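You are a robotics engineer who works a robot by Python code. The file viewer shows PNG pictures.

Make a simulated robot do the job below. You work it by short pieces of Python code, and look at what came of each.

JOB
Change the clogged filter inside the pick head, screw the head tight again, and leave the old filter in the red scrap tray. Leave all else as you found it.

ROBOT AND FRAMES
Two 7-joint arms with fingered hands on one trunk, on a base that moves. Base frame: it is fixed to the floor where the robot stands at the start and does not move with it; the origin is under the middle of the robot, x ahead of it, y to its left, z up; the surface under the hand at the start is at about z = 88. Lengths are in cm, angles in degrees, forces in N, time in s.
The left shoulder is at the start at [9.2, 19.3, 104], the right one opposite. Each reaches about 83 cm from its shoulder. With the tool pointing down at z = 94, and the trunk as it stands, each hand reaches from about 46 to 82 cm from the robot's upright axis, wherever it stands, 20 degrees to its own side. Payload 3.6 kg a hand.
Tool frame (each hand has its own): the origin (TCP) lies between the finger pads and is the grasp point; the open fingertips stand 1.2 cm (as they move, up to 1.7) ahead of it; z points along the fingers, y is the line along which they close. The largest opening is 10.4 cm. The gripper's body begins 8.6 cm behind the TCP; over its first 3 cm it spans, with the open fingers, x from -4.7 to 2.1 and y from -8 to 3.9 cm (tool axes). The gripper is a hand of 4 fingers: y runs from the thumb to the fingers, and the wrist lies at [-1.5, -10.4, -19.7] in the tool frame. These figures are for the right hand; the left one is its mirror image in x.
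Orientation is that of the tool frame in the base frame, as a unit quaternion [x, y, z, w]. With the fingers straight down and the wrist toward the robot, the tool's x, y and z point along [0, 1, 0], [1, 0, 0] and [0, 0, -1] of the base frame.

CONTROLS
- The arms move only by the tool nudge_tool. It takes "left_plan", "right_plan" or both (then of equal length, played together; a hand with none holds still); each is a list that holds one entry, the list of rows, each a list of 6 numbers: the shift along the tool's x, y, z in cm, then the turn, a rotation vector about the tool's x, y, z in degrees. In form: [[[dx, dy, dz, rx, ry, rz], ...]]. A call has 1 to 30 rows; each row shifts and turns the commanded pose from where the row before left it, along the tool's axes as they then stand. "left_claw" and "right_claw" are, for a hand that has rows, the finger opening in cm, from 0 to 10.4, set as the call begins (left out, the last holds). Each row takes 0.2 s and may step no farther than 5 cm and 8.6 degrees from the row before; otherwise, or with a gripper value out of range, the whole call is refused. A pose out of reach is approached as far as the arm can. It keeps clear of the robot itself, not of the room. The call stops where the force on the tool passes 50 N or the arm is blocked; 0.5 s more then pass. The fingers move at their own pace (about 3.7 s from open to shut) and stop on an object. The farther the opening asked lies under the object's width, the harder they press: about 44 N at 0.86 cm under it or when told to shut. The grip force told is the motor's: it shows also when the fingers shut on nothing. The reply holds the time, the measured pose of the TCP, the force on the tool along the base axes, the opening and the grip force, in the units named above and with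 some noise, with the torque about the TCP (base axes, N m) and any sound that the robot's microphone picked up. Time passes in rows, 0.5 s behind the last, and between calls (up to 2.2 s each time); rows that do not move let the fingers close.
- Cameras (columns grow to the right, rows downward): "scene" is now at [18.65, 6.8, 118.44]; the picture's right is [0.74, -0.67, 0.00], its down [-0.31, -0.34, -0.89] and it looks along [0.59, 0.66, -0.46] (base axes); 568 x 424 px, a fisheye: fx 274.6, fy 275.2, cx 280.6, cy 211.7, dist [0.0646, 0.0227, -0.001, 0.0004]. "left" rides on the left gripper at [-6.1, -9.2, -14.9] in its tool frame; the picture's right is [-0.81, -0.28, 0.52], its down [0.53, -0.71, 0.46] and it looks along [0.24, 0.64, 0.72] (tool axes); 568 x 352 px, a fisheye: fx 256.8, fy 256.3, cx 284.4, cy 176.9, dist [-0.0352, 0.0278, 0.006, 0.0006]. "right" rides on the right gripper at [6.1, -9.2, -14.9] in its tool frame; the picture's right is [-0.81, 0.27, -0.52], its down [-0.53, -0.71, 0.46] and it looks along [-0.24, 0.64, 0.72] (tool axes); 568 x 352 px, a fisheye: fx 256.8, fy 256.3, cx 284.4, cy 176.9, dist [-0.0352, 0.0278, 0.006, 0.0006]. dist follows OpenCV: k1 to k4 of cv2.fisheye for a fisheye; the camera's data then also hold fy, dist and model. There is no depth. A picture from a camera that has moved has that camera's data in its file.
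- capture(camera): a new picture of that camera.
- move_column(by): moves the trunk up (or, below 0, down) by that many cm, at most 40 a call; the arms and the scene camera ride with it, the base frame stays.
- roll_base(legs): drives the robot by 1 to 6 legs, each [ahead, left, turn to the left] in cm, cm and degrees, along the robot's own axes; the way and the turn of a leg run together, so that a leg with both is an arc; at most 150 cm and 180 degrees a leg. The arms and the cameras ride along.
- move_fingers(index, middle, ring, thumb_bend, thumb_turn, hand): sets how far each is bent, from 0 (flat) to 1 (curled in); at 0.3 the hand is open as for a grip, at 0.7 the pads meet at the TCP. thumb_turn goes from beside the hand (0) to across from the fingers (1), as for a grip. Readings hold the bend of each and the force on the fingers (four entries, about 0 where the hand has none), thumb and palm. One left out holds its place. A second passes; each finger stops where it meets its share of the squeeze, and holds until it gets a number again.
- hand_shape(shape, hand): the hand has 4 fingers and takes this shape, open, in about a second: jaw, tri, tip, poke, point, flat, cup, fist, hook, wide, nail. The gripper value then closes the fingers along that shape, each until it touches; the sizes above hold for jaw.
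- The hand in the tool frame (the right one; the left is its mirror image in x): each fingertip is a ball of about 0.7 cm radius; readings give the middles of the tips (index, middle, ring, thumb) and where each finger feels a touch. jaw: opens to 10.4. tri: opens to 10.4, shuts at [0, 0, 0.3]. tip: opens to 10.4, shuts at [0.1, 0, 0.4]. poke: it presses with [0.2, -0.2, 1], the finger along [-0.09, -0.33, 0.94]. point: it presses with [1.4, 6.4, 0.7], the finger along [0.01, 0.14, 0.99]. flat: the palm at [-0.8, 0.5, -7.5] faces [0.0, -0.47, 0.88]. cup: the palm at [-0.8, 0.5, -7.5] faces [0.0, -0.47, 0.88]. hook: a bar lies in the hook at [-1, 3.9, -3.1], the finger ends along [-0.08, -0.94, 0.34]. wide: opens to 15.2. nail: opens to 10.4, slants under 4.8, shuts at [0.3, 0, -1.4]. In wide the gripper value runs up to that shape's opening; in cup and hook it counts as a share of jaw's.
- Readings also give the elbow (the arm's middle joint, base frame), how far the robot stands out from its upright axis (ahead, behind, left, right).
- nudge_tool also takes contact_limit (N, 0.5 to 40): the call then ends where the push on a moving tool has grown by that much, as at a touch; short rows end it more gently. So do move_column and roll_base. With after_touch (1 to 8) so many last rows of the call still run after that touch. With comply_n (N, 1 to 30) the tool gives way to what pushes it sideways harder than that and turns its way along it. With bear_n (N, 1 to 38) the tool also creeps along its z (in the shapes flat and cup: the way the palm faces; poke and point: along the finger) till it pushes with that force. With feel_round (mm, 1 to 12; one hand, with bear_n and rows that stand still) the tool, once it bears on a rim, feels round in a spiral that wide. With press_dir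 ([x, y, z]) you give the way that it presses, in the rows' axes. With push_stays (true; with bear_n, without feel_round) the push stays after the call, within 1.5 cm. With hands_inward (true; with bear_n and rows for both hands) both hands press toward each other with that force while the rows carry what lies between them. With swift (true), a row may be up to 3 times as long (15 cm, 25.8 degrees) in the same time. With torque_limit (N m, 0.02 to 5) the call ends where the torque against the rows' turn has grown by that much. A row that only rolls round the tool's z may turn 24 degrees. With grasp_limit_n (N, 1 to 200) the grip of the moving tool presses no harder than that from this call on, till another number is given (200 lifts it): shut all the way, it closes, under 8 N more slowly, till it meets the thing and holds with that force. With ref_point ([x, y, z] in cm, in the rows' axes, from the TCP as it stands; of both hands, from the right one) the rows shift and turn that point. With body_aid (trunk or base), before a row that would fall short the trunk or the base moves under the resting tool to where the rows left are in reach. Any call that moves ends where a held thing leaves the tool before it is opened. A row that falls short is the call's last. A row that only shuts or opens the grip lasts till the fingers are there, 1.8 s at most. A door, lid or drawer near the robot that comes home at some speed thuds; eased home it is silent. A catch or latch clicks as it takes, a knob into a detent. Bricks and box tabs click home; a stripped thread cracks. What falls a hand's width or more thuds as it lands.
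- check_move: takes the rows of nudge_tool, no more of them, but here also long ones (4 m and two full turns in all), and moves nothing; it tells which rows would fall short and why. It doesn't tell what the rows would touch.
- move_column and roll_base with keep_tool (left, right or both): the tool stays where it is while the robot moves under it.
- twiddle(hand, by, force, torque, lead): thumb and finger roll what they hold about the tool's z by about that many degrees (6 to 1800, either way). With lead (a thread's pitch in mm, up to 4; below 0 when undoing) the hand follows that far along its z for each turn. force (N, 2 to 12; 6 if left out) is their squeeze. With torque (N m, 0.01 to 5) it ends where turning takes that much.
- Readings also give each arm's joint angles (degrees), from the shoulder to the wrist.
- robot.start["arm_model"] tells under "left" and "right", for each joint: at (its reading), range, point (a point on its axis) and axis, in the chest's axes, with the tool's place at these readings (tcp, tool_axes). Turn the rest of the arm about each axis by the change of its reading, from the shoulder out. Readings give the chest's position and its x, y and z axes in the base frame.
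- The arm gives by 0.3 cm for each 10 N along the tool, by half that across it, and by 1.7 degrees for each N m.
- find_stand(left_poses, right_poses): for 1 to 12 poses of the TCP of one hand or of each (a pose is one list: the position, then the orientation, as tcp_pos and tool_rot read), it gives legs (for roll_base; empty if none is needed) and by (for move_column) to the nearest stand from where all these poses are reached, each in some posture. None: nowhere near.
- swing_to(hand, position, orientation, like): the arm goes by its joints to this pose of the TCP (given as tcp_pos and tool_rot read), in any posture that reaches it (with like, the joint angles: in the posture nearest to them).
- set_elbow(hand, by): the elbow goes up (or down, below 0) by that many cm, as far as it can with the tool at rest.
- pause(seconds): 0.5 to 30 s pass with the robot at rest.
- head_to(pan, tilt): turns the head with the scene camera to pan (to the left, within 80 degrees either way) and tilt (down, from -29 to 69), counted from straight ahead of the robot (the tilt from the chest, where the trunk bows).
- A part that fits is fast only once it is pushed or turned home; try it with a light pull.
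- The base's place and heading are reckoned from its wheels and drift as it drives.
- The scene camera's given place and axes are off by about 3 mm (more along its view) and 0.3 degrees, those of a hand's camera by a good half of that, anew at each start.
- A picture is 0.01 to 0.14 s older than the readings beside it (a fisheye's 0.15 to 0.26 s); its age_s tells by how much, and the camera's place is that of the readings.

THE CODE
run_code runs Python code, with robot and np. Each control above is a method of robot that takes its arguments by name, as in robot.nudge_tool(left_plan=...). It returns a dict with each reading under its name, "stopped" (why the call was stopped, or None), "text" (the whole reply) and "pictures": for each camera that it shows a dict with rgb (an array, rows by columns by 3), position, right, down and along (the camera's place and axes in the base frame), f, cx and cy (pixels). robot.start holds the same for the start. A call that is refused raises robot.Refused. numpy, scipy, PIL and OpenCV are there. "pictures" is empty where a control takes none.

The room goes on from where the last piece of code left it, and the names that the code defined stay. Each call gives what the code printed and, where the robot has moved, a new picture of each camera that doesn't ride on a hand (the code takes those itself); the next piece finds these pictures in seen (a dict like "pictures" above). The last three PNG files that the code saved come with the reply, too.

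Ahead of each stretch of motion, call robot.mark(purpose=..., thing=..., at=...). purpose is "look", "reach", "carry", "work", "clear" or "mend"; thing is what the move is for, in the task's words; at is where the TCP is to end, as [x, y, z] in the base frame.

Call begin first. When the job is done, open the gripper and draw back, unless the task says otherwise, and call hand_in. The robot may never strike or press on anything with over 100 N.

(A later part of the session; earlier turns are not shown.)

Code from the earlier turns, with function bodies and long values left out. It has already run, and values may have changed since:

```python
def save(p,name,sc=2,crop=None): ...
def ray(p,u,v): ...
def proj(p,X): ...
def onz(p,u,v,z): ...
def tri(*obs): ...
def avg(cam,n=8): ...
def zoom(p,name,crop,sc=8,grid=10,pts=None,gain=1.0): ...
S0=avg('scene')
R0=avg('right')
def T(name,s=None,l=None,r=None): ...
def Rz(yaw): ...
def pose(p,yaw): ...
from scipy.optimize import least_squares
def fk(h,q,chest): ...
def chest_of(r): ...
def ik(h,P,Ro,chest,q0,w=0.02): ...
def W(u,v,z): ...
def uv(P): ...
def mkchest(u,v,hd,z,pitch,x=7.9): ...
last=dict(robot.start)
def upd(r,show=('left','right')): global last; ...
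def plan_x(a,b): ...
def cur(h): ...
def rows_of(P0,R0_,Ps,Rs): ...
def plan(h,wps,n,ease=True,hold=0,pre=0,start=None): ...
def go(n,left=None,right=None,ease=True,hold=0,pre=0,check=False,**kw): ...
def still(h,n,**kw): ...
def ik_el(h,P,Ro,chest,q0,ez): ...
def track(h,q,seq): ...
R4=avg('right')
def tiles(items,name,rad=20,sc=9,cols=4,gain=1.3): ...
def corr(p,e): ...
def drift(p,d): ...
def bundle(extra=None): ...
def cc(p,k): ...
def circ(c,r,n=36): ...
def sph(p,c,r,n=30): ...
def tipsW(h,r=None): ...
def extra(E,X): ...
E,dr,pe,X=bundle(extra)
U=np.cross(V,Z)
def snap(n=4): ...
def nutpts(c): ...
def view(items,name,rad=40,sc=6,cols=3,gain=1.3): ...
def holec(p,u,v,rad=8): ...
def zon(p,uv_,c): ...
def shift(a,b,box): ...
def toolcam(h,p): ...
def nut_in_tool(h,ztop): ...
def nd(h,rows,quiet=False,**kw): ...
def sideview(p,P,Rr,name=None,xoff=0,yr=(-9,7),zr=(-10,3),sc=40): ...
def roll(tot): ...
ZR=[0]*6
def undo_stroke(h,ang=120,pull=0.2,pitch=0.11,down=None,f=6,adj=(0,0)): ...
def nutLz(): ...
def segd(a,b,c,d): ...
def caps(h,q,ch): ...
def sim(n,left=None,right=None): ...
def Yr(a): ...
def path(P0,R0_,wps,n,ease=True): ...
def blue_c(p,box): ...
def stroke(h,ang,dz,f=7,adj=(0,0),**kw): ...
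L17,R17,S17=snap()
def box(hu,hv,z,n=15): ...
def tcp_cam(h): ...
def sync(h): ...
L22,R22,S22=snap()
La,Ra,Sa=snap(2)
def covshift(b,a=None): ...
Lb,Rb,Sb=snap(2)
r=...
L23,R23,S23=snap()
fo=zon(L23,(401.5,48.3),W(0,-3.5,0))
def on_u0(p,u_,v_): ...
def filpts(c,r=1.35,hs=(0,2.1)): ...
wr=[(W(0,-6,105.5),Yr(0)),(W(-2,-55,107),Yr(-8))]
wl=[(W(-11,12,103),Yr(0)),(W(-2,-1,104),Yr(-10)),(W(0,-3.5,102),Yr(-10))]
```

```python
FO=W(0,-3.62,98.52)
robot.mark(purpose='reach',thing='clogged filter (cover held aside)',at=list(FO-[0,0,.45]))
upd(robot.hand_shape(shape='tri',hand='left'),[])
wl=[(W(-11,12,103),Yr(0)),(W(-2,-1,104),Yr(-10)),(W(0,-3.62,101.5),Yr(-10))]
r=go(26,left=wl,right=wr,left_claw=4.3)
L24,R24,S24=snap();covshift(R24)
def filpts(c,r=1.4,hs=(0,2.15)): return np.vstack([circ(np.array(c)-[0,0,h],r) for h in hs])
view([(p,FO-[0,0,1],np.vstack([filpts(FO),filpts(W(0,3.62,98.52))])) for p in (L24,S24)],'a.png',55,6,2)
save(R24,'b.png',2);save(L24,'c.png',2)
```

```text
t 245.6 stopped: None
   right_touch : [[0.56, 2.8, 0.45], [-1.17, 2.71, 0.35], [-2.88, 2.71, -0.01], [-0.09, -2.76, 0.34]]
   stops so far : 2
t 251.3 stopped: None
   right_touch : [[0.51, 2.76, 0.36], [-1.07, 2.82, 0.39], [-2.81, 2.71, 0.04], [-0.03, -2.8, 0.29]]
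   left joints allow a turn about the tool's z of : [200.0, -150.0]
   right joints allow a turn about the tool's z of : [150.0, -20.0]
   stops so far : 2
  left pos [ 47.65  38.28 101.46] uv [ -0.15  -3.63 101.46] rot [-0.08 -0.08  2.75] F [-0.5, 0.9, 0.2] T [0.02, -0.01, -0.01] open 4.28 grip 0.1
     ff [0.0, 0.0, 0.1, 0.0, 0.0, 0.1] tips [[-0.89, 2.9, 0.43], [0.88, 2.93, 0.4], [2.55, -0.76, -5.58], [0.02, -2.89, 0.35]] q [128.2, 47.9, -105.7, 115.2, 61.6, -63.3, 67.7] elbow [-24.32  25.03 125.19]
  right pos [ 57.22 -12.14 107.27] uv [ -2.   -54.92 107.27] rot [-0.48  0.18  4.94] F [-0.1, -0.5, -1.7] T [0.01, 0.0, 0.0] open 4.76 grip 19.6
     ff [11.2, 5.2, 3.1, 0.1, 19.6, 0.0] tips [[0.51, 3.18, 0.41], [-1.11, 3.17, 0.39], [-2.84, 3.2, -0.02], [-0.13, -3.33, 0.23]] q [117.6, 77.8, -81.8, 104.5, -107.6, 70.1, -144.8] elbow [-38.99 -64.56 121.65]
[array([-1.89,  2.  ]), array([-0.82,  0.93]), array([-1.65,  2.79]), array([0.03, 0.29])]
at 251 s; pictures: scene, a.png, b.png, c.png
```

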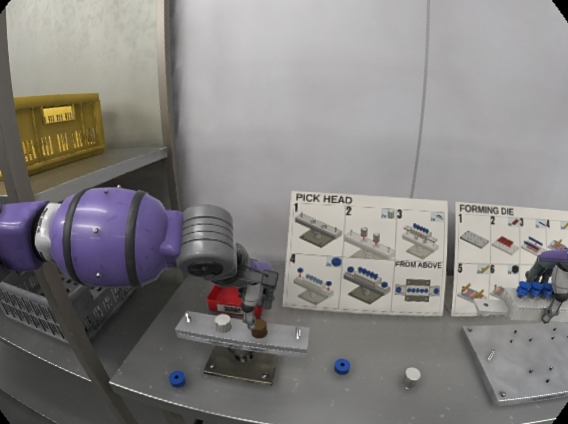

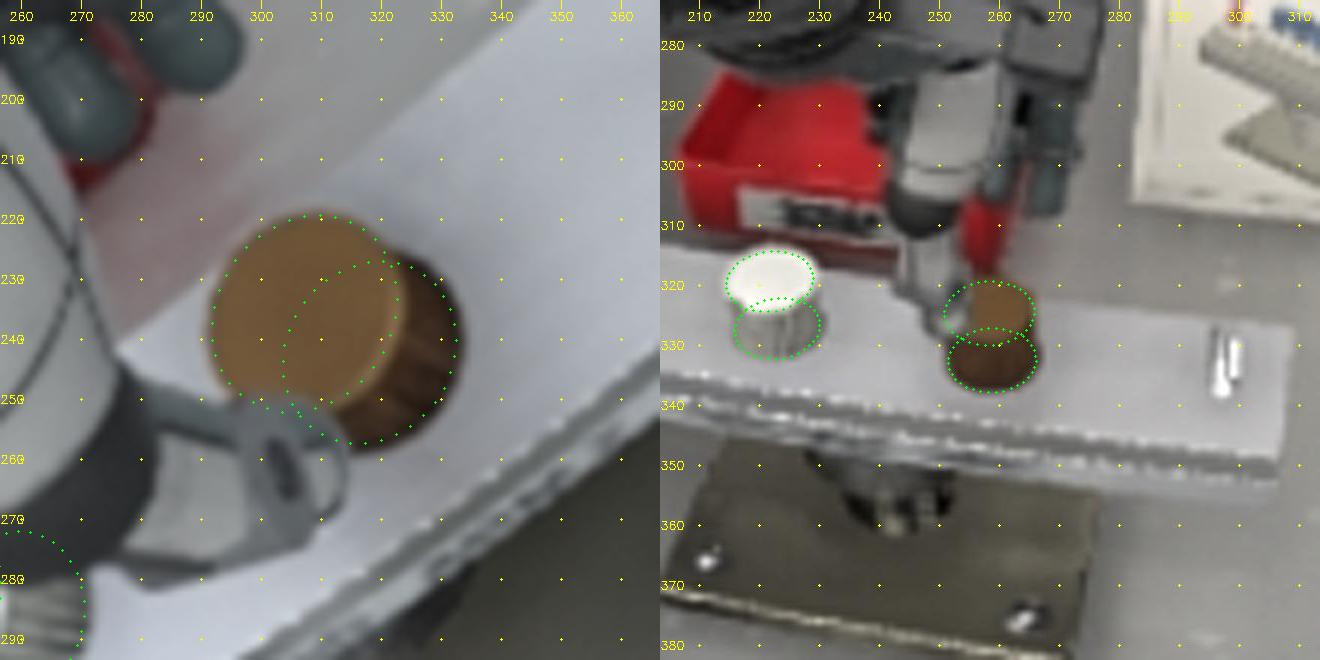

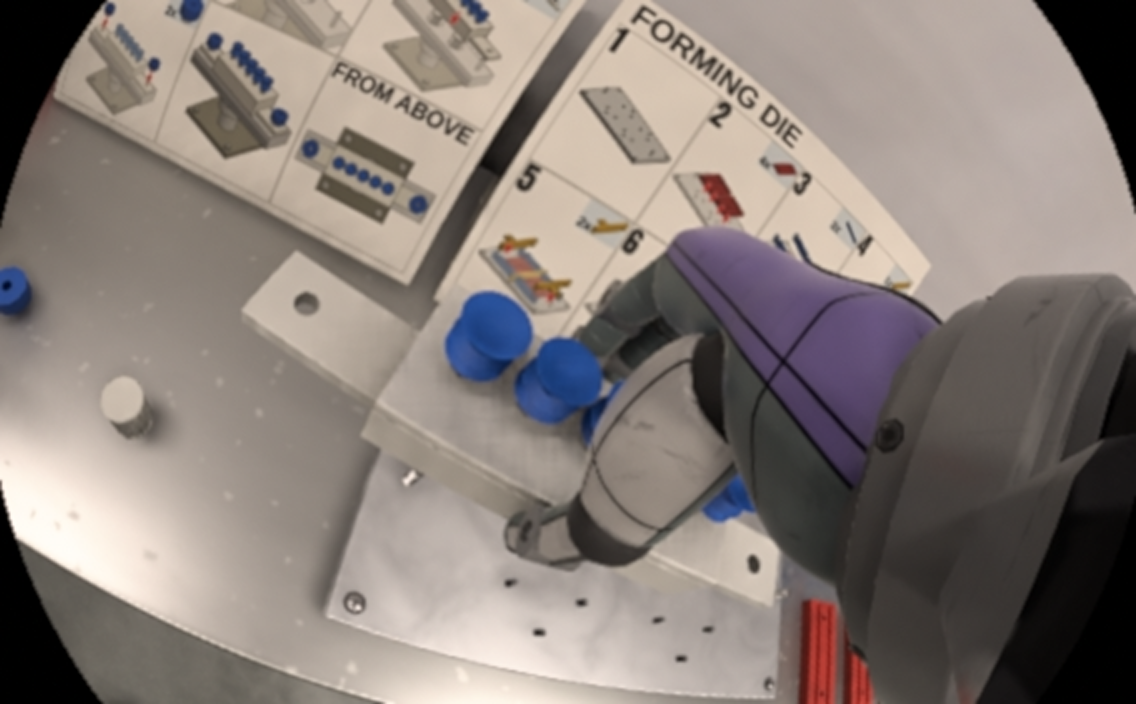

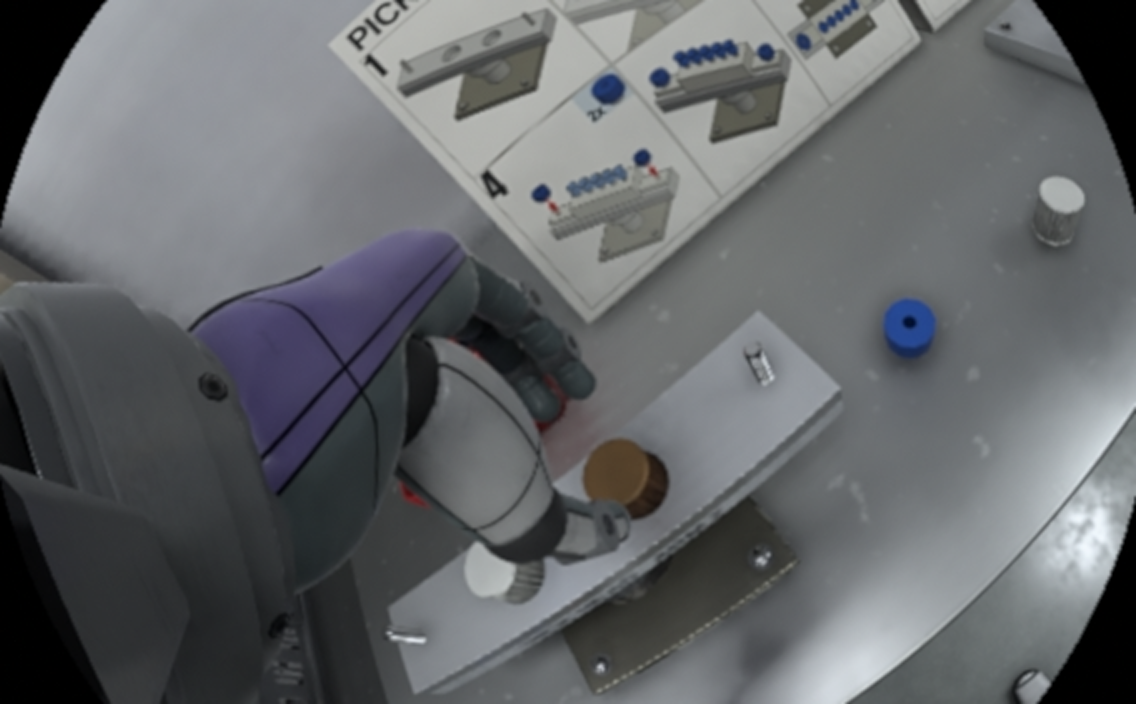

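```python
r=go(5,left=[(W(-0.05,-3.62,98.05),Yr(-10))])
r=nd('left',[ZR,ZR,ZR],claw=1.5,grasp_limit_n=9)
print(r['left_fingertips']);fil_grip=cur('left');L25,R25,S25=snap()
robot.mark(purpose='carry',thing='clogged filter',at=list(W(17.5,6.3,91)))
if min(r['left_finger forces'][i] for i in(0,1,4))>1:
    r=nd('left',[[0,0,-.3,0,0,0]]*3+[[0,0,-.55,0,0,0]]*4,contact_limit=8)
L26,R26,S26=snap()
view([(p,FO-[0,0,1],np.vstack([filpts(FO)])) for p in (L25,L26,S26)],'a.png',45,5,3)
```

```text
t 252.7 stopped: None
   right_touch : [[0.58, 2.83, 0.41], [-1.08, 2.84, 0.41], [-2.75, 2.69, -0.06], [-0.12, -2.78, 0.26]]
   left joints allow a turn about the tool's z of : [200.0, -130.0]
   stops so far : 2
  left pos [47.91 38.35 98.02] uv [ 0.12 -3.62 98.02] rot [-0.08 -0.08  2.75] F [-0.1, -0.2, -0.4] T [0.0, 0.03, -0.02] open 4.28 grip 0.0
     ff [0.0, 0.0, 0.0, 0.1, 0.0, 0.0] tips [[-0.89, 2.9, 0.43], [0.88, 2.93, 0.4], [2.55, -0.76, -5.58], [0.02, -2.89, 0.35]] q [123.7, 47.4, -106.7, 114.5, 56.3, -61.3, 69.9] elbow [-23.15  24.78 123.33]
254.3 None [-0.13 -3.61 98.04] [ -0.06  -0.1  -10.06] F [-2.3, -0.6, 0.1] Tz 0.01 op 2.42 g 8.7 [2.9, 2.7, 0.1, 0.0, 7.8, 0.0] {'left_mean force': [-1.45, -0.12, 0.45], 'left_touch': [[-0.67, 1.29, 0.36], [0.7, 1.25, 0.36], None, [-0.01, -1.62, 0.36]]}
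[[-0.94, 1.77, 0.44], [0.81, 1.74, 0.41], [2.52, -0.53, -6.41], [0.04, -1.99, 0.34]]
256.3 None [  0.1   -3.39 101.21] [ -0.13  -0.19 -10.06] F [-0.3, 0.4, -0.2] Tz 0.0 op 2.43 g 9.2 [3.5, 3.4, 0.1, 0.0, 7.3, 0.1] {'left_touch': [[-0.68, 1.24, 0.31], [0.85, 1.29, 0.28], None, [-0.02, -1.46, 0.36]]}
at 256 s; pictures: scene, a.png
```

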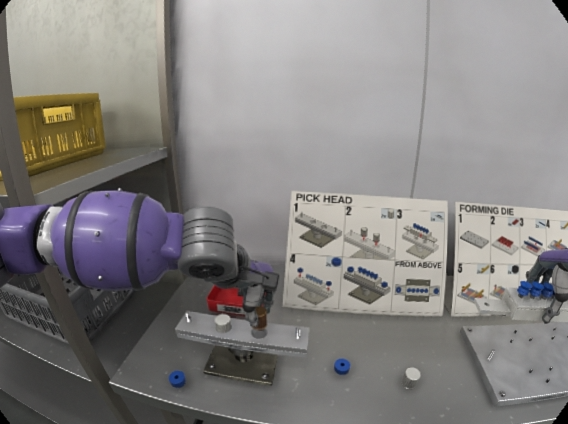

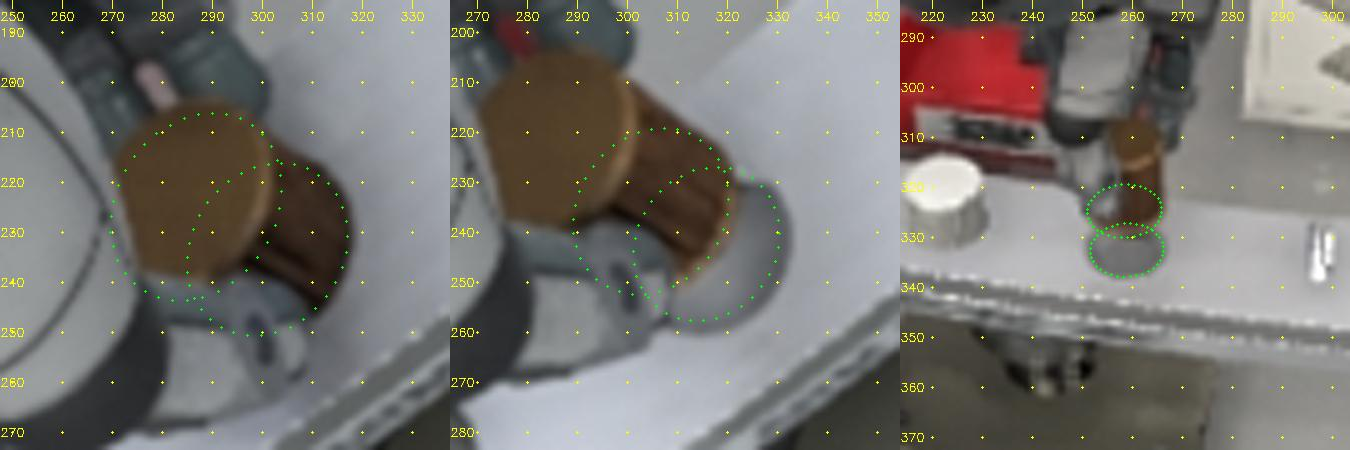

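```python
tc=np.array([uv(onz(R17,*x,91.6)) for x in [(137,107),(180,72),(242,113),(210,156)]]);print(tc,tc.mean(0))
wl=[(W(2,-2.5,103),Yr(-9)),(W(15,5,101),Yr(0)),(W(17.5,6.3,96),Yr(0)),(W(17.5,6.3,91.8),Yr(0))]
sim(16,left=wl);go(16,left=wl,check=True)
```

```text
[[12.39 12.95 91.6 ]
 [23.75 12.81 91.6 ]
 [23.59 -0.66 91.6 ]
 [12.38 -0.48 91.6 ]] [18.03  6.15 91.6 ]
left end q [ 112.   33. -105.   60.   72.  -44.   41.] max err 0.0 elbow [-18.98  18.24 118.67]
post [5.7 5.7 5.6 5.4 5.1 4.9 4.7 4.6 4.8 5.  5.4 5.7 5.9 6.  6.2 6.3]
arms (np.float64(35.58241150742631), 'cam', 'cam', 0)
every row is in reach
left fingertips at the last pose, as now bent (base frame): [[64.6, 51.3, 91.4], [64.2, 53.0, 91.5], [61.6, 54.0, 98.3], [60.7, 51.3, 91.5]]
at 256 s; pictures: scene
```

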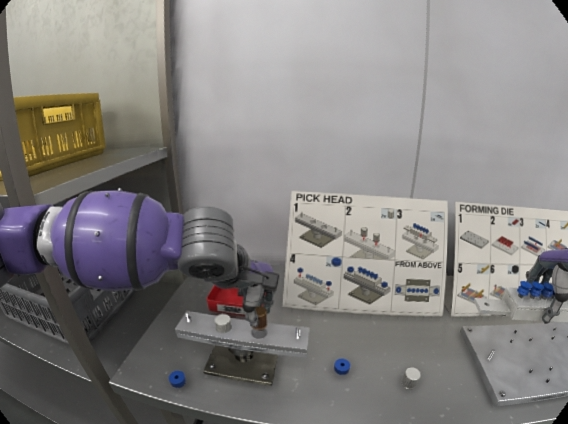

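```python
wl=[(W(2,-2.8,103),Yr(-8)),(W(15,4.5,101),Yr(3)),(W(17.5,5.8,96),Yr(3)),(W(17.5,5.8,91.8),Yr(3))]
r=go(16,left=wl)
if not r['stopped']:
    r=nd('left',[[0,0,.25,0,0,0]]+[[0,0,.15,0,0,0]]*7,contact_limit=2.5)
L27,R27,S27=snap()
save(L27,'a.png',2);zoom(S27,'b.png',(165,240,320,365),7)
```

```text
t 260.0 stopped: None
   left_touch : [[-0.7, 1.24, 0.41], [0.87, 1.34, 0.36], None, [0.02, -1.5, 0.29]]
   right_touch : [[0.62, 2.84, 0.35], [-1.1, 2.8, 0.39], [-2.83, 2.74, 0.08], [-0.02, -2.85, 0.34]]
   left joints allow a turn about the tool's z of : [50.0, -60.0]
   stops so far : 2
  left pos [62.67 51.47 91.76] uv [17.42  5.9  91.76] rot [ 0.23 -0.11 15.94] F [0.1, -0.4, -0.2] T [-0.01, 0.01, -0.01] open 2.43 grip 9.0
     ff [3.6, 3.4, 0.2, 0.0, 7.1, 0.0] tips [[-0.94, 1.77, 0.44], [0.84, 1.76, 0.3], [2.52, -0.49, -6.6], [0.04, -1.99, 0.34]] q [111.8, 32.0, -104.6, 60.2, 69.1, -45.7, 45.9] elbow [-18.84  17.83 118.58]
261.9 stopped in row 7 (left hand): the force on the tool changed by as much as was asked; the commanded pose now lies on the row's line, as far along as the tool got [17.53  5.62 91.17] [ 0.25 -0.06  3.13] F [0.3, 0.4, 1.5] Tz 0.01 op 2.54 g 9.0 [4.0, 3.3, 0.0, 0.1, 7.2, 0.0] {'left_touch': [[-0.75, 1.3, 0.4], [0.71, 1.28, 0.2], None, [-0.02, -1.52, 0.37]], 'stopped in row 7 (left hand)': "the force on the tool changed by as much as was asked; the commanded pose now lies on the row's line, as far along as the tool got"}
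at 262 s; pictures: scene, a.png, b.png
```

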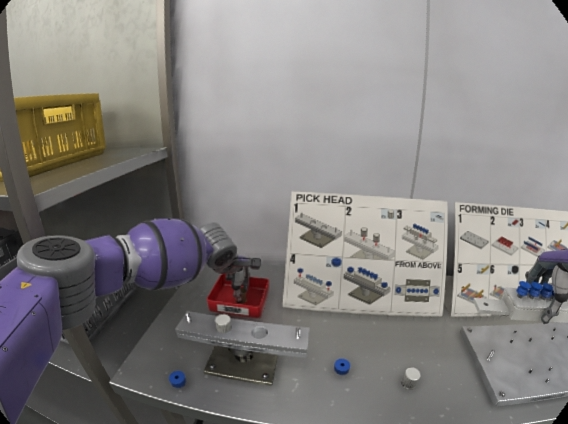

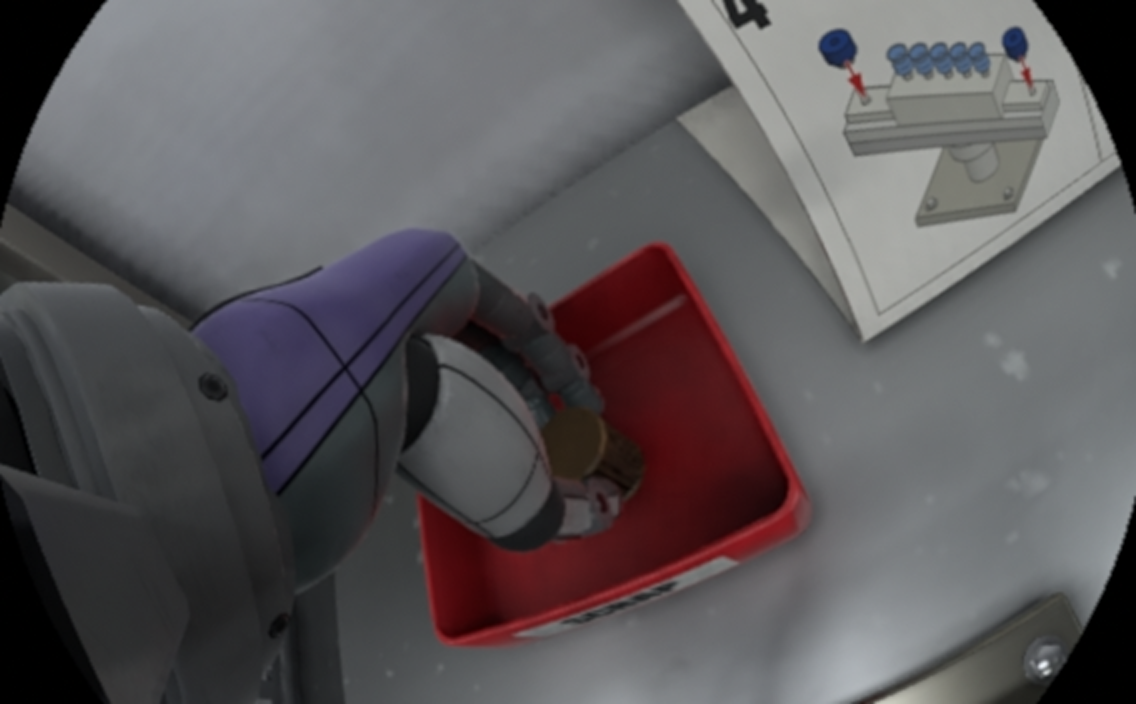

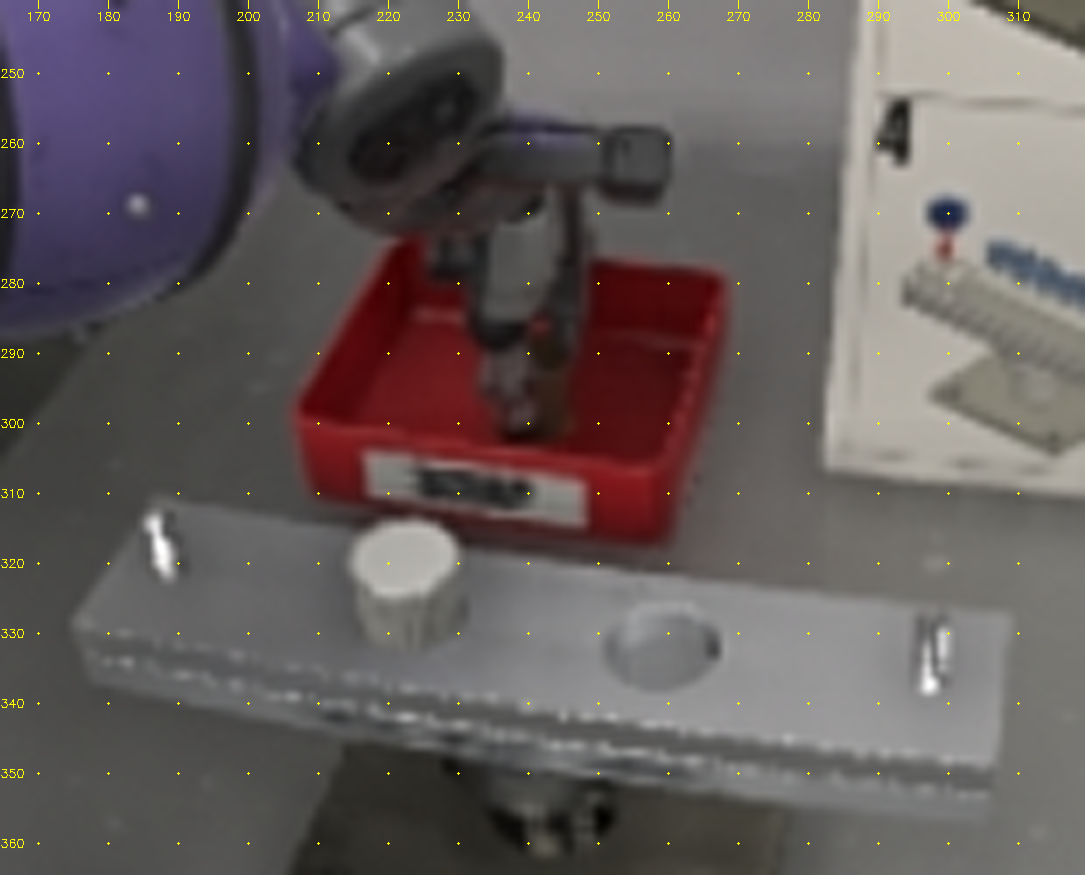

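```python
robot.mark(purpose='clear',thing='old filter in the scrap tray',at=list(W(17.3,5.6,97)))
nd('left',[ZR],claw=4.3)
FN,e=tri((L24,530.5,97),(R24,61.5,198.5),(S24,413.1,373),(cc(R4,'R'),358.2,338.5));print(uv(FN),e,uv(X['fN']))
FN=(FN+X['fN'])/2;FN[2]=91.2
wl=[(W(17.3,5.6,96.5),Yr(3)),(W(9,0,103),Yr(-5)),(W(0,-22,102),Yr(-22)),(FN+[0,0,6],Yr(-30)),(FN+[0,0,2.8],Yr(-30))]
sim(24,left=wl);go(24,left=wl,check=True);print(np.abs(plan('left',wl,24)[0]).max(0))
```

```text
263.4 None [17.56  5.67 90.97] [0.24 0.1  3.13] F [0.7, -0.2, 0.4] Tz -0.01 op 4.31 g 0.0 [0.0, 0.0, 0.0, 0.0, 0.0, 0.0] {'left_mean force': [0.27, 0.02, 0.74]}
[ -3.23 -33.87  91.28] [0.09 0.08 0.1  0.02] [ -3.19 -33.96  91.19]
left end q [ 116.   -0. -104.   86.   56.  -59.   71.] max err 0.0 elbow [-15.84   0.36 120.67]
post [ 6.9  6.6  6.4  6.2  5.7  5.1  4.8  5.   5.2  5.4  5.6  6.2  7.2  8.8 10.7 12.7 15.2 18.  20.3 21.9 22.5 22.6 22.7 22.8]
arms (np.float64(12.037473207494926), 'cam', 'cam', 19)
every row is in reach
left fingertips at the last pose, as now bent (base frame): [[53.5, 6.4, 93.6], [54.1, 8.1, 93.6], [51.2, 10.6, 99.6], [48.3, 8.9, 93.7]]
[3.48 2.48 1.83 0.02 0.08 2.34]
at 263 s; pictures: scene
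```

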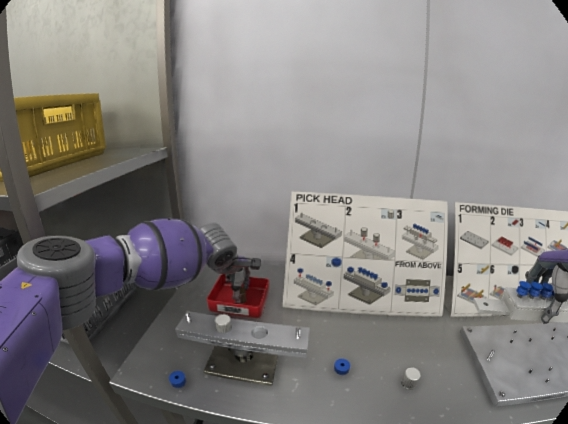

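```python
robot.mark(purpose='reach',thing='new filter',at=list(FN-[0,0,.45]))
r=go(24,left=wl)
L28,R28,S28=snap()
view([(p,FN-[0,0,.5],filpts(FN,hs=(0,3.2))) for p in (L28,R28,S28)],'a.png',45,5,3)
save(R28,'b.png',2)
```

```text
t 268.7 stopped: None
   right_touch : [[0.57, 2.94, 0.38], [-1.09, 2.79, 0.35], [-2.75, 2.78, 0.04], [0.04, -2.77, 0.31]]
   left joints allow a turn about the tool's z of : [90.0, -60.0]
   stops so far : 2
  left pos [51.18  8.   93.98] uv [ -3.42 -33.94  93.98] rot [  0.2    0.28 -17.41] F [0.1, 1.3, -0.2] T [0.01, -0.01, 0.02] open 4.36 grip 0.0
     ff [0.1, 0.0, 0.1, 0.1, 0.0, 0.0] tips [[-0.86, 2.9, 0.44], [0.87, 2.88, 0.41], [2.46, -0.71, -5.61], [0.0, -3.01, 0.28]] q [115.1, -0.2, -103.3, 86.3, 55.8, -60.3, 70.9] elbow [-15.84   0.71 120.27]
at 269 s; pictures: scene, a.png, b.png
```

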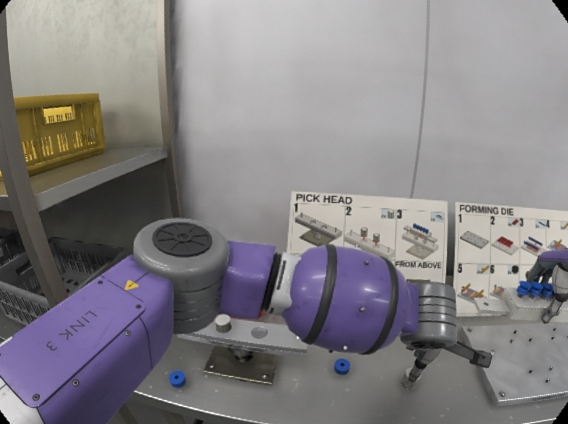

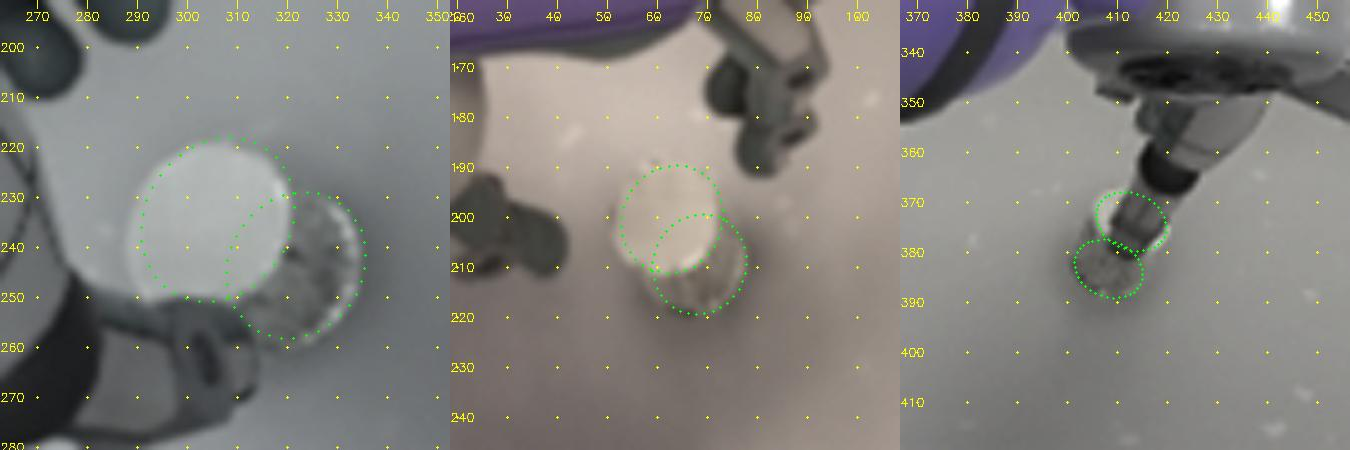

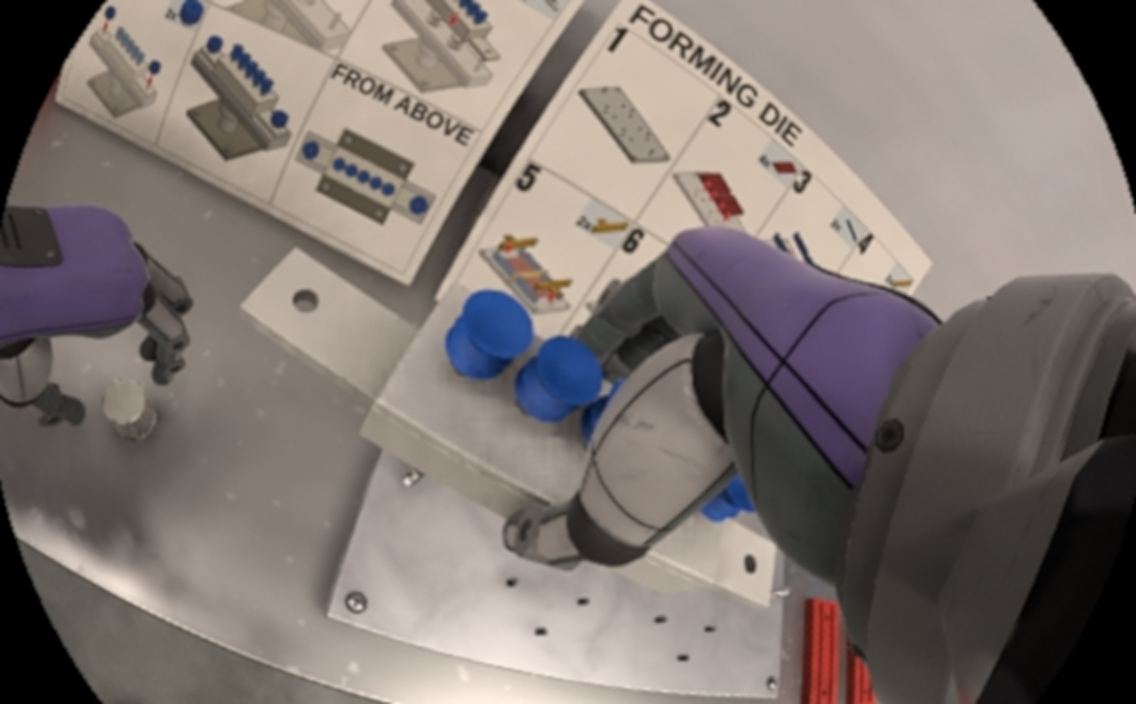

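```python
r=go(5,left=[(FN+[-.1,0.05,-.42],Yr(-30))])
r=nd('left',[ZR,ZR,ZR],claw=1.5,grasp_limit_n=9)
La=avg('left',2)
if min(r['left_finger forces'][i] for i in(0,1,4))>1:
    robot.mark(purpose='carry',thing='new filter',at=list(FO-[0,0,.45]))
    wl=[(FN+[0,0,3],Yr(-30)),(W(-1.5,-22,102.8),Yr(-22)),(W(-.3,-10,103.6),Yr(-13)),(W(-0.08,-3.62,102.6),Yr(-10)),(W(-0.08,-3.62,100.0),Yr(-10))]
    wr=[(W(-1.9,-53,107),Yr(-7)),(W(0,-28,104.5),Yr(0))]
    sim(22,left=wl,right=wr)
    r=go(22,left=wl,right=wr,hold=2)
L29,R29,S29=snap()
view([(p,FO-[0,0,1],np.vstack([circ(FO-[0,0,2.15],1.52)])) for p in (L25,L26,L29,R29,S29)],'a.png',45,5,3)
save(R29,'b.png',2)
```

```text
t 270.0 stopped: None
   right_touch : [[0.61, 2.75, 0.41], [-1.1, 2.78, 0.4], [-2.85, 2.8, 0.07], [-0.04, -2.81, 0.26]]
   left joints allow a turn about the tool's z of : [90.0, -60.0]
   stops so far : 2
  left pos [51.3   8.09 90.86] uv [ -3.29 -33.88  90.86] rot [ -0.25   0.04 -17.25] F [0.5, -0.2, 0.3] T [0.0, -0.02, -0.02] open 4.36 grip 0.0
     ff [0.1, 0.0, 0.0, 0.0, 0.0, 0.0] tips [[-0.86, 2.9, 0.44], [0.87, 2.88, 0.41], [2.46, -0.71, -5.61], [0.0, -3.01, 0.28]] q [112.3, -0.6, -105.9, 84.6, 52.4, -57.3, 72.7] elbow [-15.65   0.33 118.59]
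271.4 None [ -3.3  -33.88  90.85] [ -0.2   -0.16 -30.06] F [0.3, -0.4, 0.9] Tz -0.02 op 2.62 g 8.9 [3.6, 4.1, 0.0, 0.0, 7.4, 0.0] {'left_mean force': [-0.08, 0.09, 0.32], 'left_touch': [[-0.66, 1.46, 0.23], [0.72, 1.38, 0.25], None, [-0.02, -1.36, 0.27]]}
left end q [ 125.   48. -104.  115.   59.  -64.   68.] max err 0.0 elbow [-23.84  24.79 123.93]
right end q [ 116.   45.  -85.  113. -121.   81. -111.] max err 0.0 elbow [-24.16 -54.85 121.53]
post [22.9 22.8 22.8 22.6 22.  20.8 19.1 17.  14.8 12.8 11.1  9.5  8.1  6.9  6.1  5.6  5.6  5.9  6.   5.9  5.8  5.8]
arms (np.float64(7.331469079725415), 'cam', 'cam', 7)
t 276.3 stopped: None
   left_mean force : [-0.34, -0.32, 0.02]
   left_touch : [[-0.72, 1.46, 0.3], [0.78, 1.38, 0.37], None, [-0.05, -1.27, 0.24]]
   right_mean force : [-0.19, 0.02, -1.7]
   right_touch : [[0.63, 2.84, 0.45], [-1.1, 2.78, 0.44], [-2.83, 2.81, 0.02], [-0.02, -2.78, 0.35]]
   left joints allow a turn about the tool's z of : [200.0, -130.0]
   right joints allow a turn about the tool's z of : [300.0, -40.0]
   stops so far : 2
  left pos [47.71 38.18 99.87] uv [-0.12 -3.75 99.87] rot [ 0.07 -0.25  2.92] F [0.9, -0.3, 0.1] T [0.0, 0.01, -0.01] open 2.56 grip 9.2
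     ff [3.0, 4.2, 0.1, 0.0, 7.2, 0.0] tips [[-0.95, 1.85, 0.35], [0.95, 1.88, 0.4], [2.49, -0.49, -6.52], [-0.01, -1.93, 0.16]] q [123.3, 48.1, -103.2, 115.3, 57.9, -64.0, 68.3] elbow [-23.76  24.9  123.74]
  right pos [ 53.42  14.67 104.36] uv [  0.24 -27.94 104.36] rot [-0.02 -0.16 13.07] F [0.3, 0.5, -1.4] T [-0.01, -0.01, -0.01] open 4.66 grip 20.2
     ff [11.2, 4.5, 3.6, 0.0, 19.2, 0.0] tips [[0.62, 3.15, 0.37], [-1.11, 3.29, 0.39], [-2.78, 3.22, 0.08], [-0.06, -3.28, 0.22]] q [114.7, 44.5, -84.2, 113.0, -121.8, 81.0, -111.8] elbow [-24.02 -55.17 121.29]
at 276 s; pictures: scene, a.png, b.png
```

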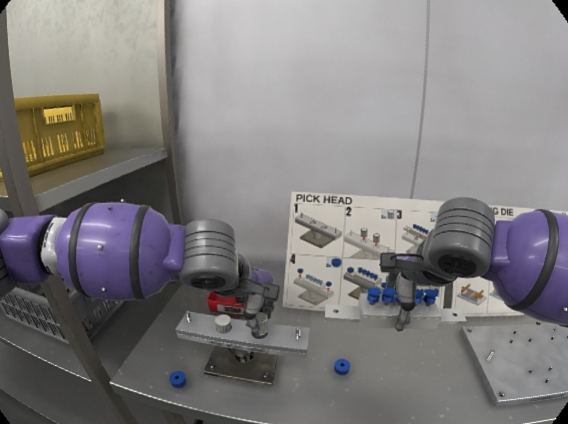

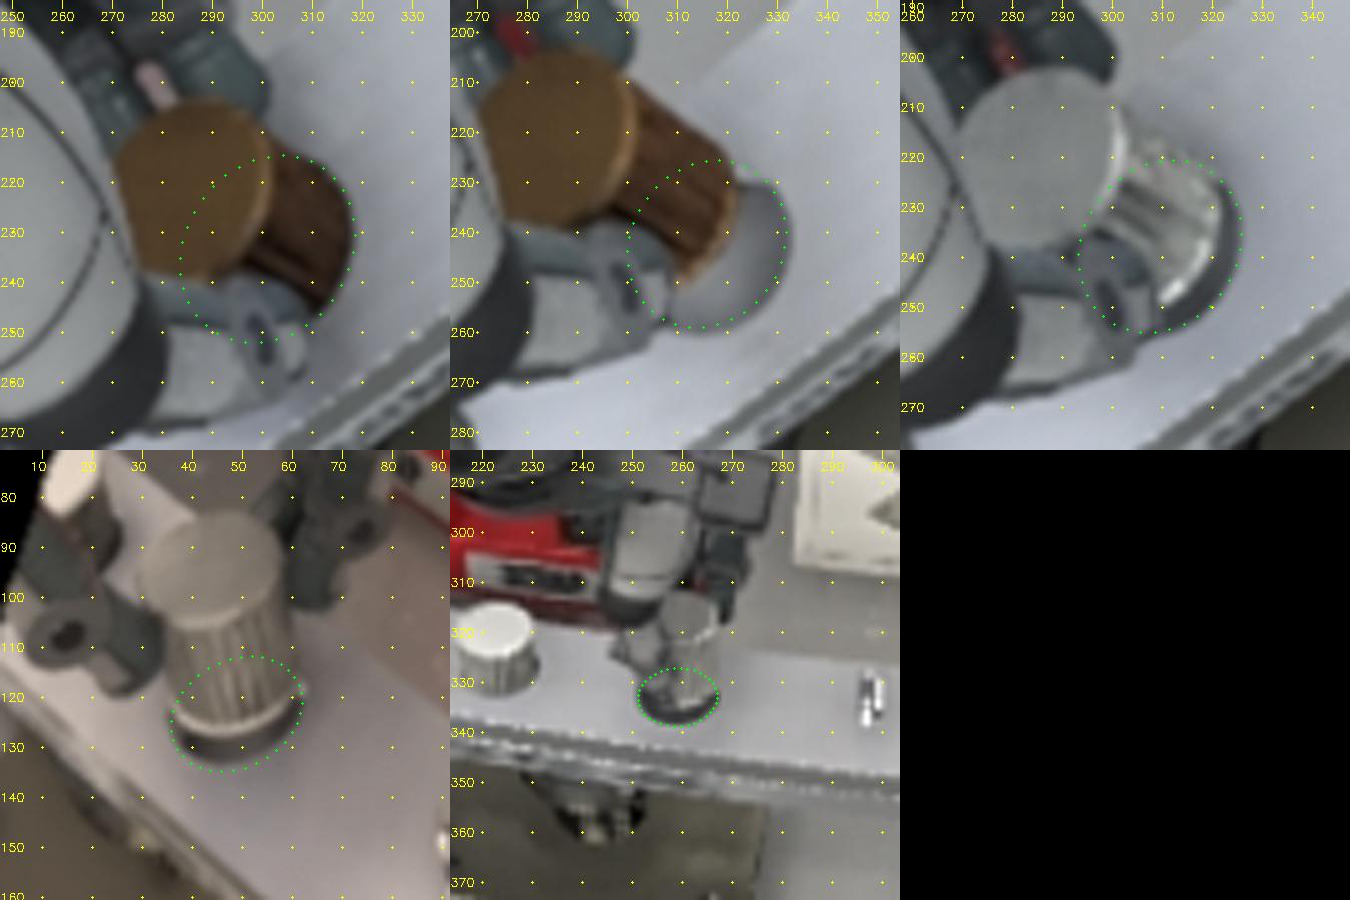

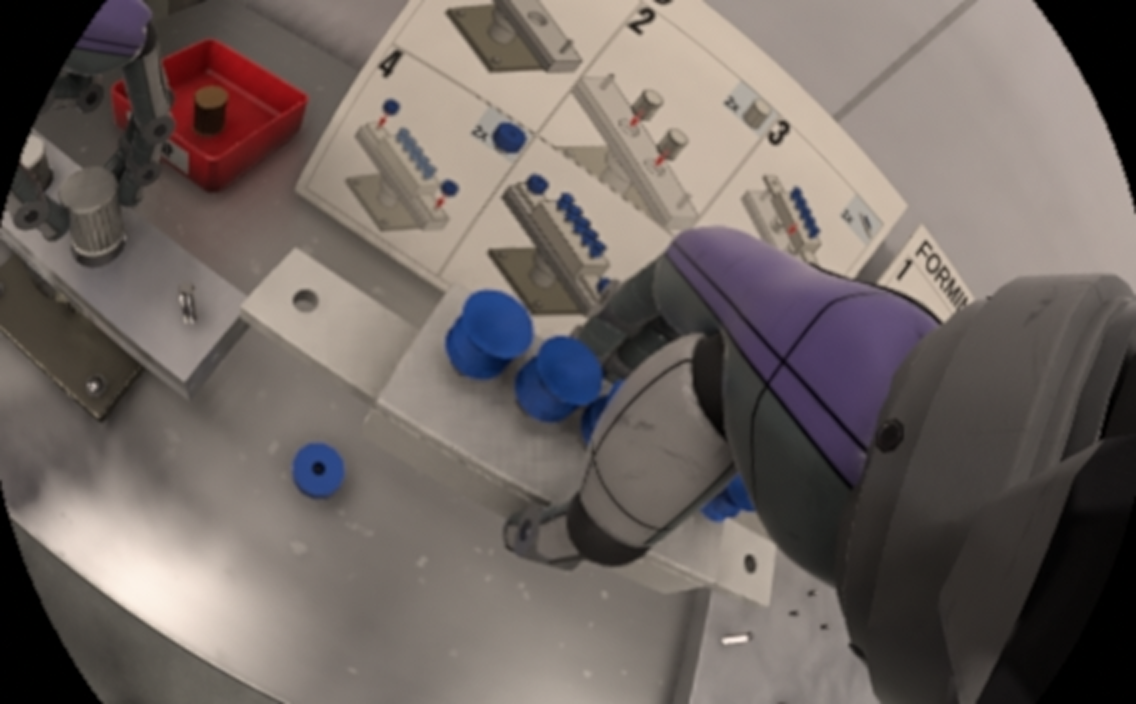

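```python
L29,R29,S29=snap(8)
Ft=W(-0.03,-3.7,100.35)
pp=np.vstack([circ(FO-[0,0,2.15],1.5,48),filpts(Ft,hs=(0,3.2))])
view([(p,FO-[0,0,.5],pp) for p in (L29,R29)],'a.png',33,11,2)
view([(p,FO-[0,0,.5],pp) for p in (S29,S27)],'b.png',18,18,2)
```

```text
at 276 s; pictures: a.png, b.png
```

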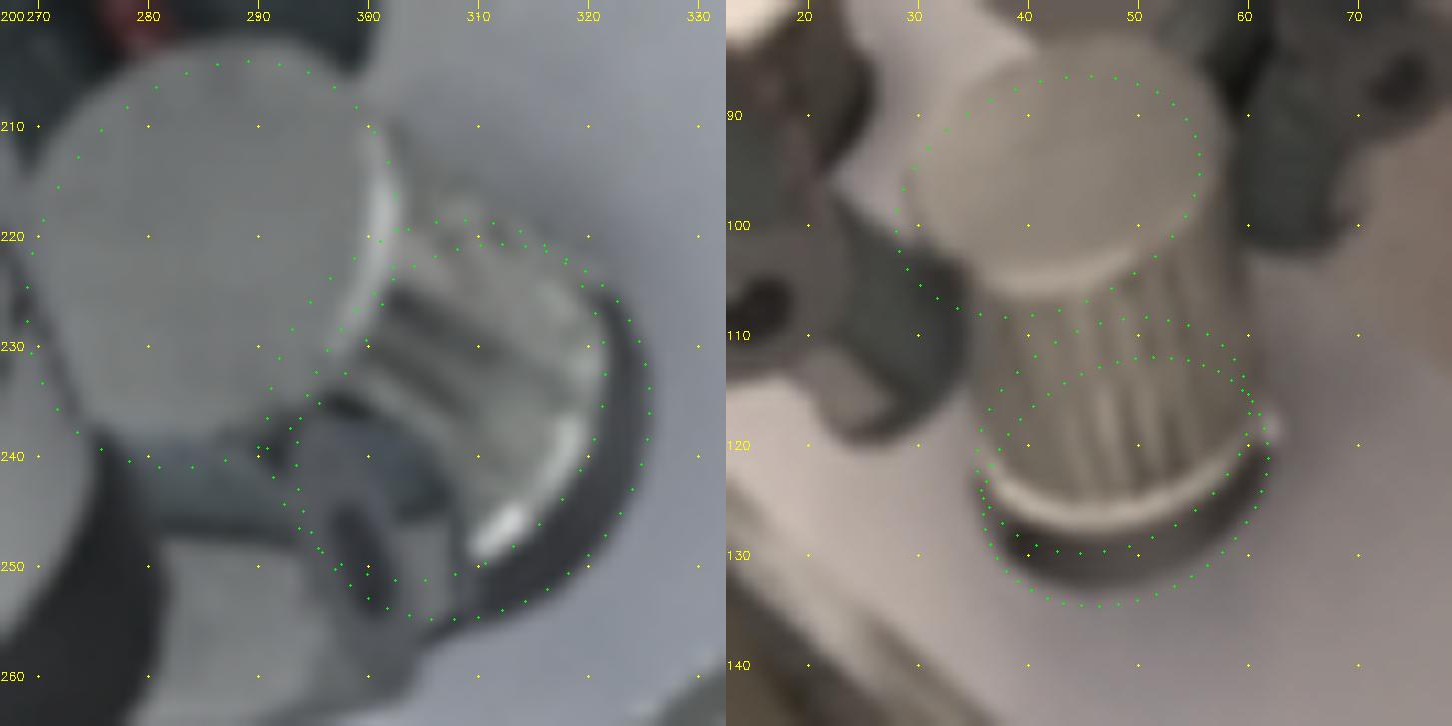

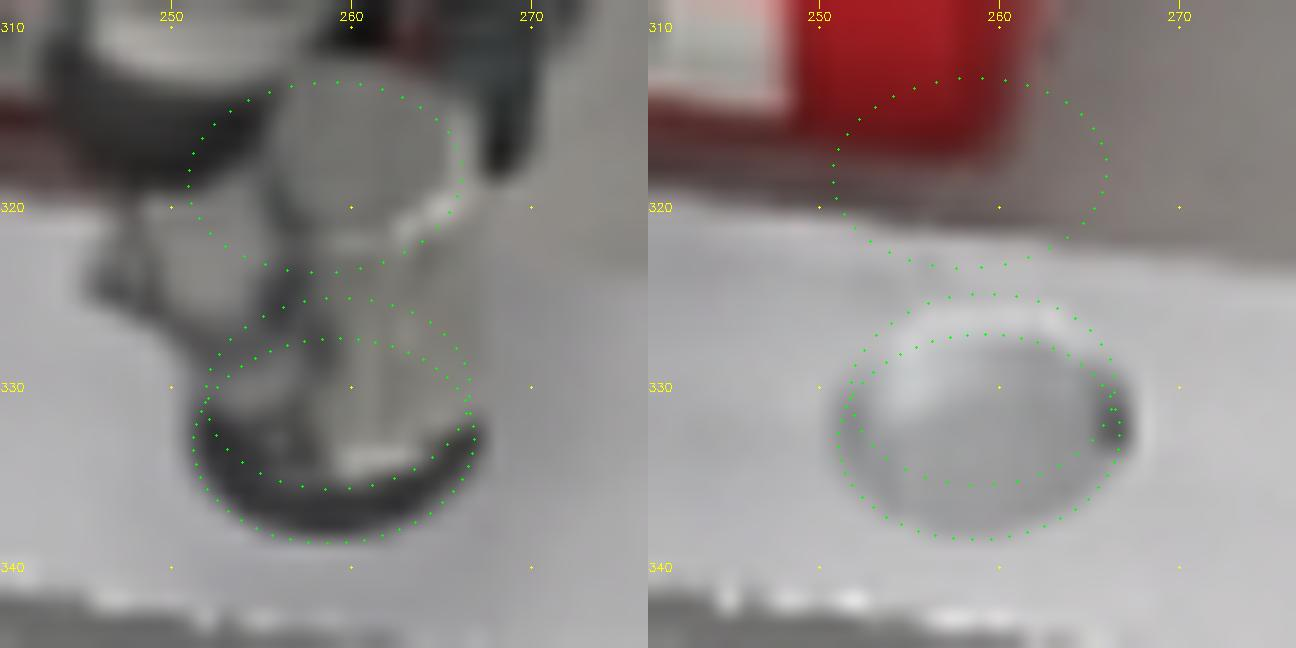

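```python
def solve_off(c,obs):
    f=lambda d:np.concatenate([proj(p,c+d)[0]-proj(p,c)[0]-np.array(o) for p,o in obs])
    s=least_squares(f,np.zeros(3));return c+s.x,s.fun
t_,e=solve_off(Ft,[(L29,(-.6,-2.0)),(R29,(1.2,-1.4)),(S29,(.6,-1.2))]);print(uv(t_),e)
b_,e=solve_off(Ft-[0,0,3.2],[(L29,(0,-.7)),(R29,(.6,-.7)),(S29,(.4,-.7))]);print(uv(b_),e)
d=cur('left')[1].inv().apply((FO-b_)*[1,1,0]);print(d)
if np.linalg.norm(d)<.3:
    r=nd('left',[[d[0],d[1],.3,0,0,0],[0,0,.3,0,0,0]]+[[0,0,.2,0,0,0]]*9,contact_limit=3.5)
L30,R30,S30=snap()
pp=np.vstack([circ(FO-[0,0,2.15],1.52,48),filpts(FO,hs=(0,))])
view([(p,FO-[0,0,.5],pp) for p in (L30,R30,S30)],'a.png',30,8,3)
```

```text
[  0.08  -3.77 100.47] [-0.18 -0.25 -0.13  0.17 -0.13  0.37]
[ 0.01 -3.75 97.22] [-0.2  -0.29 -0.17  0.21 -0.12  0.31]
[ 0.12 -0.03  0.  ]
279.1 stopped in row 11 (left hand): the force on the tool changed by as much as was asked; the commanded pose now lies on the row's line, as far along as the tool got [-0.19 -3.4  98.09] [ 0.13 -0.22 -9.89] F [-0.2, -0.2, 1.0] Tz -0.01 op 2.57 g 8.7 [3.1, 4.4, 0.0, 0.0, 7.6, 0.1] {'left_touch': [[-0.75, 1.37, 0.32], [0.72, 1.42, 0.47], None, [-0.11, -1.49, 0.17]], 'stopped in row 11 (left hand)': "the force on the tool changed by as much as was asked; the commanded pose now lies on the row's line, as far along as the tool got"}
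at 279 s; pictures: scene, a.png
```

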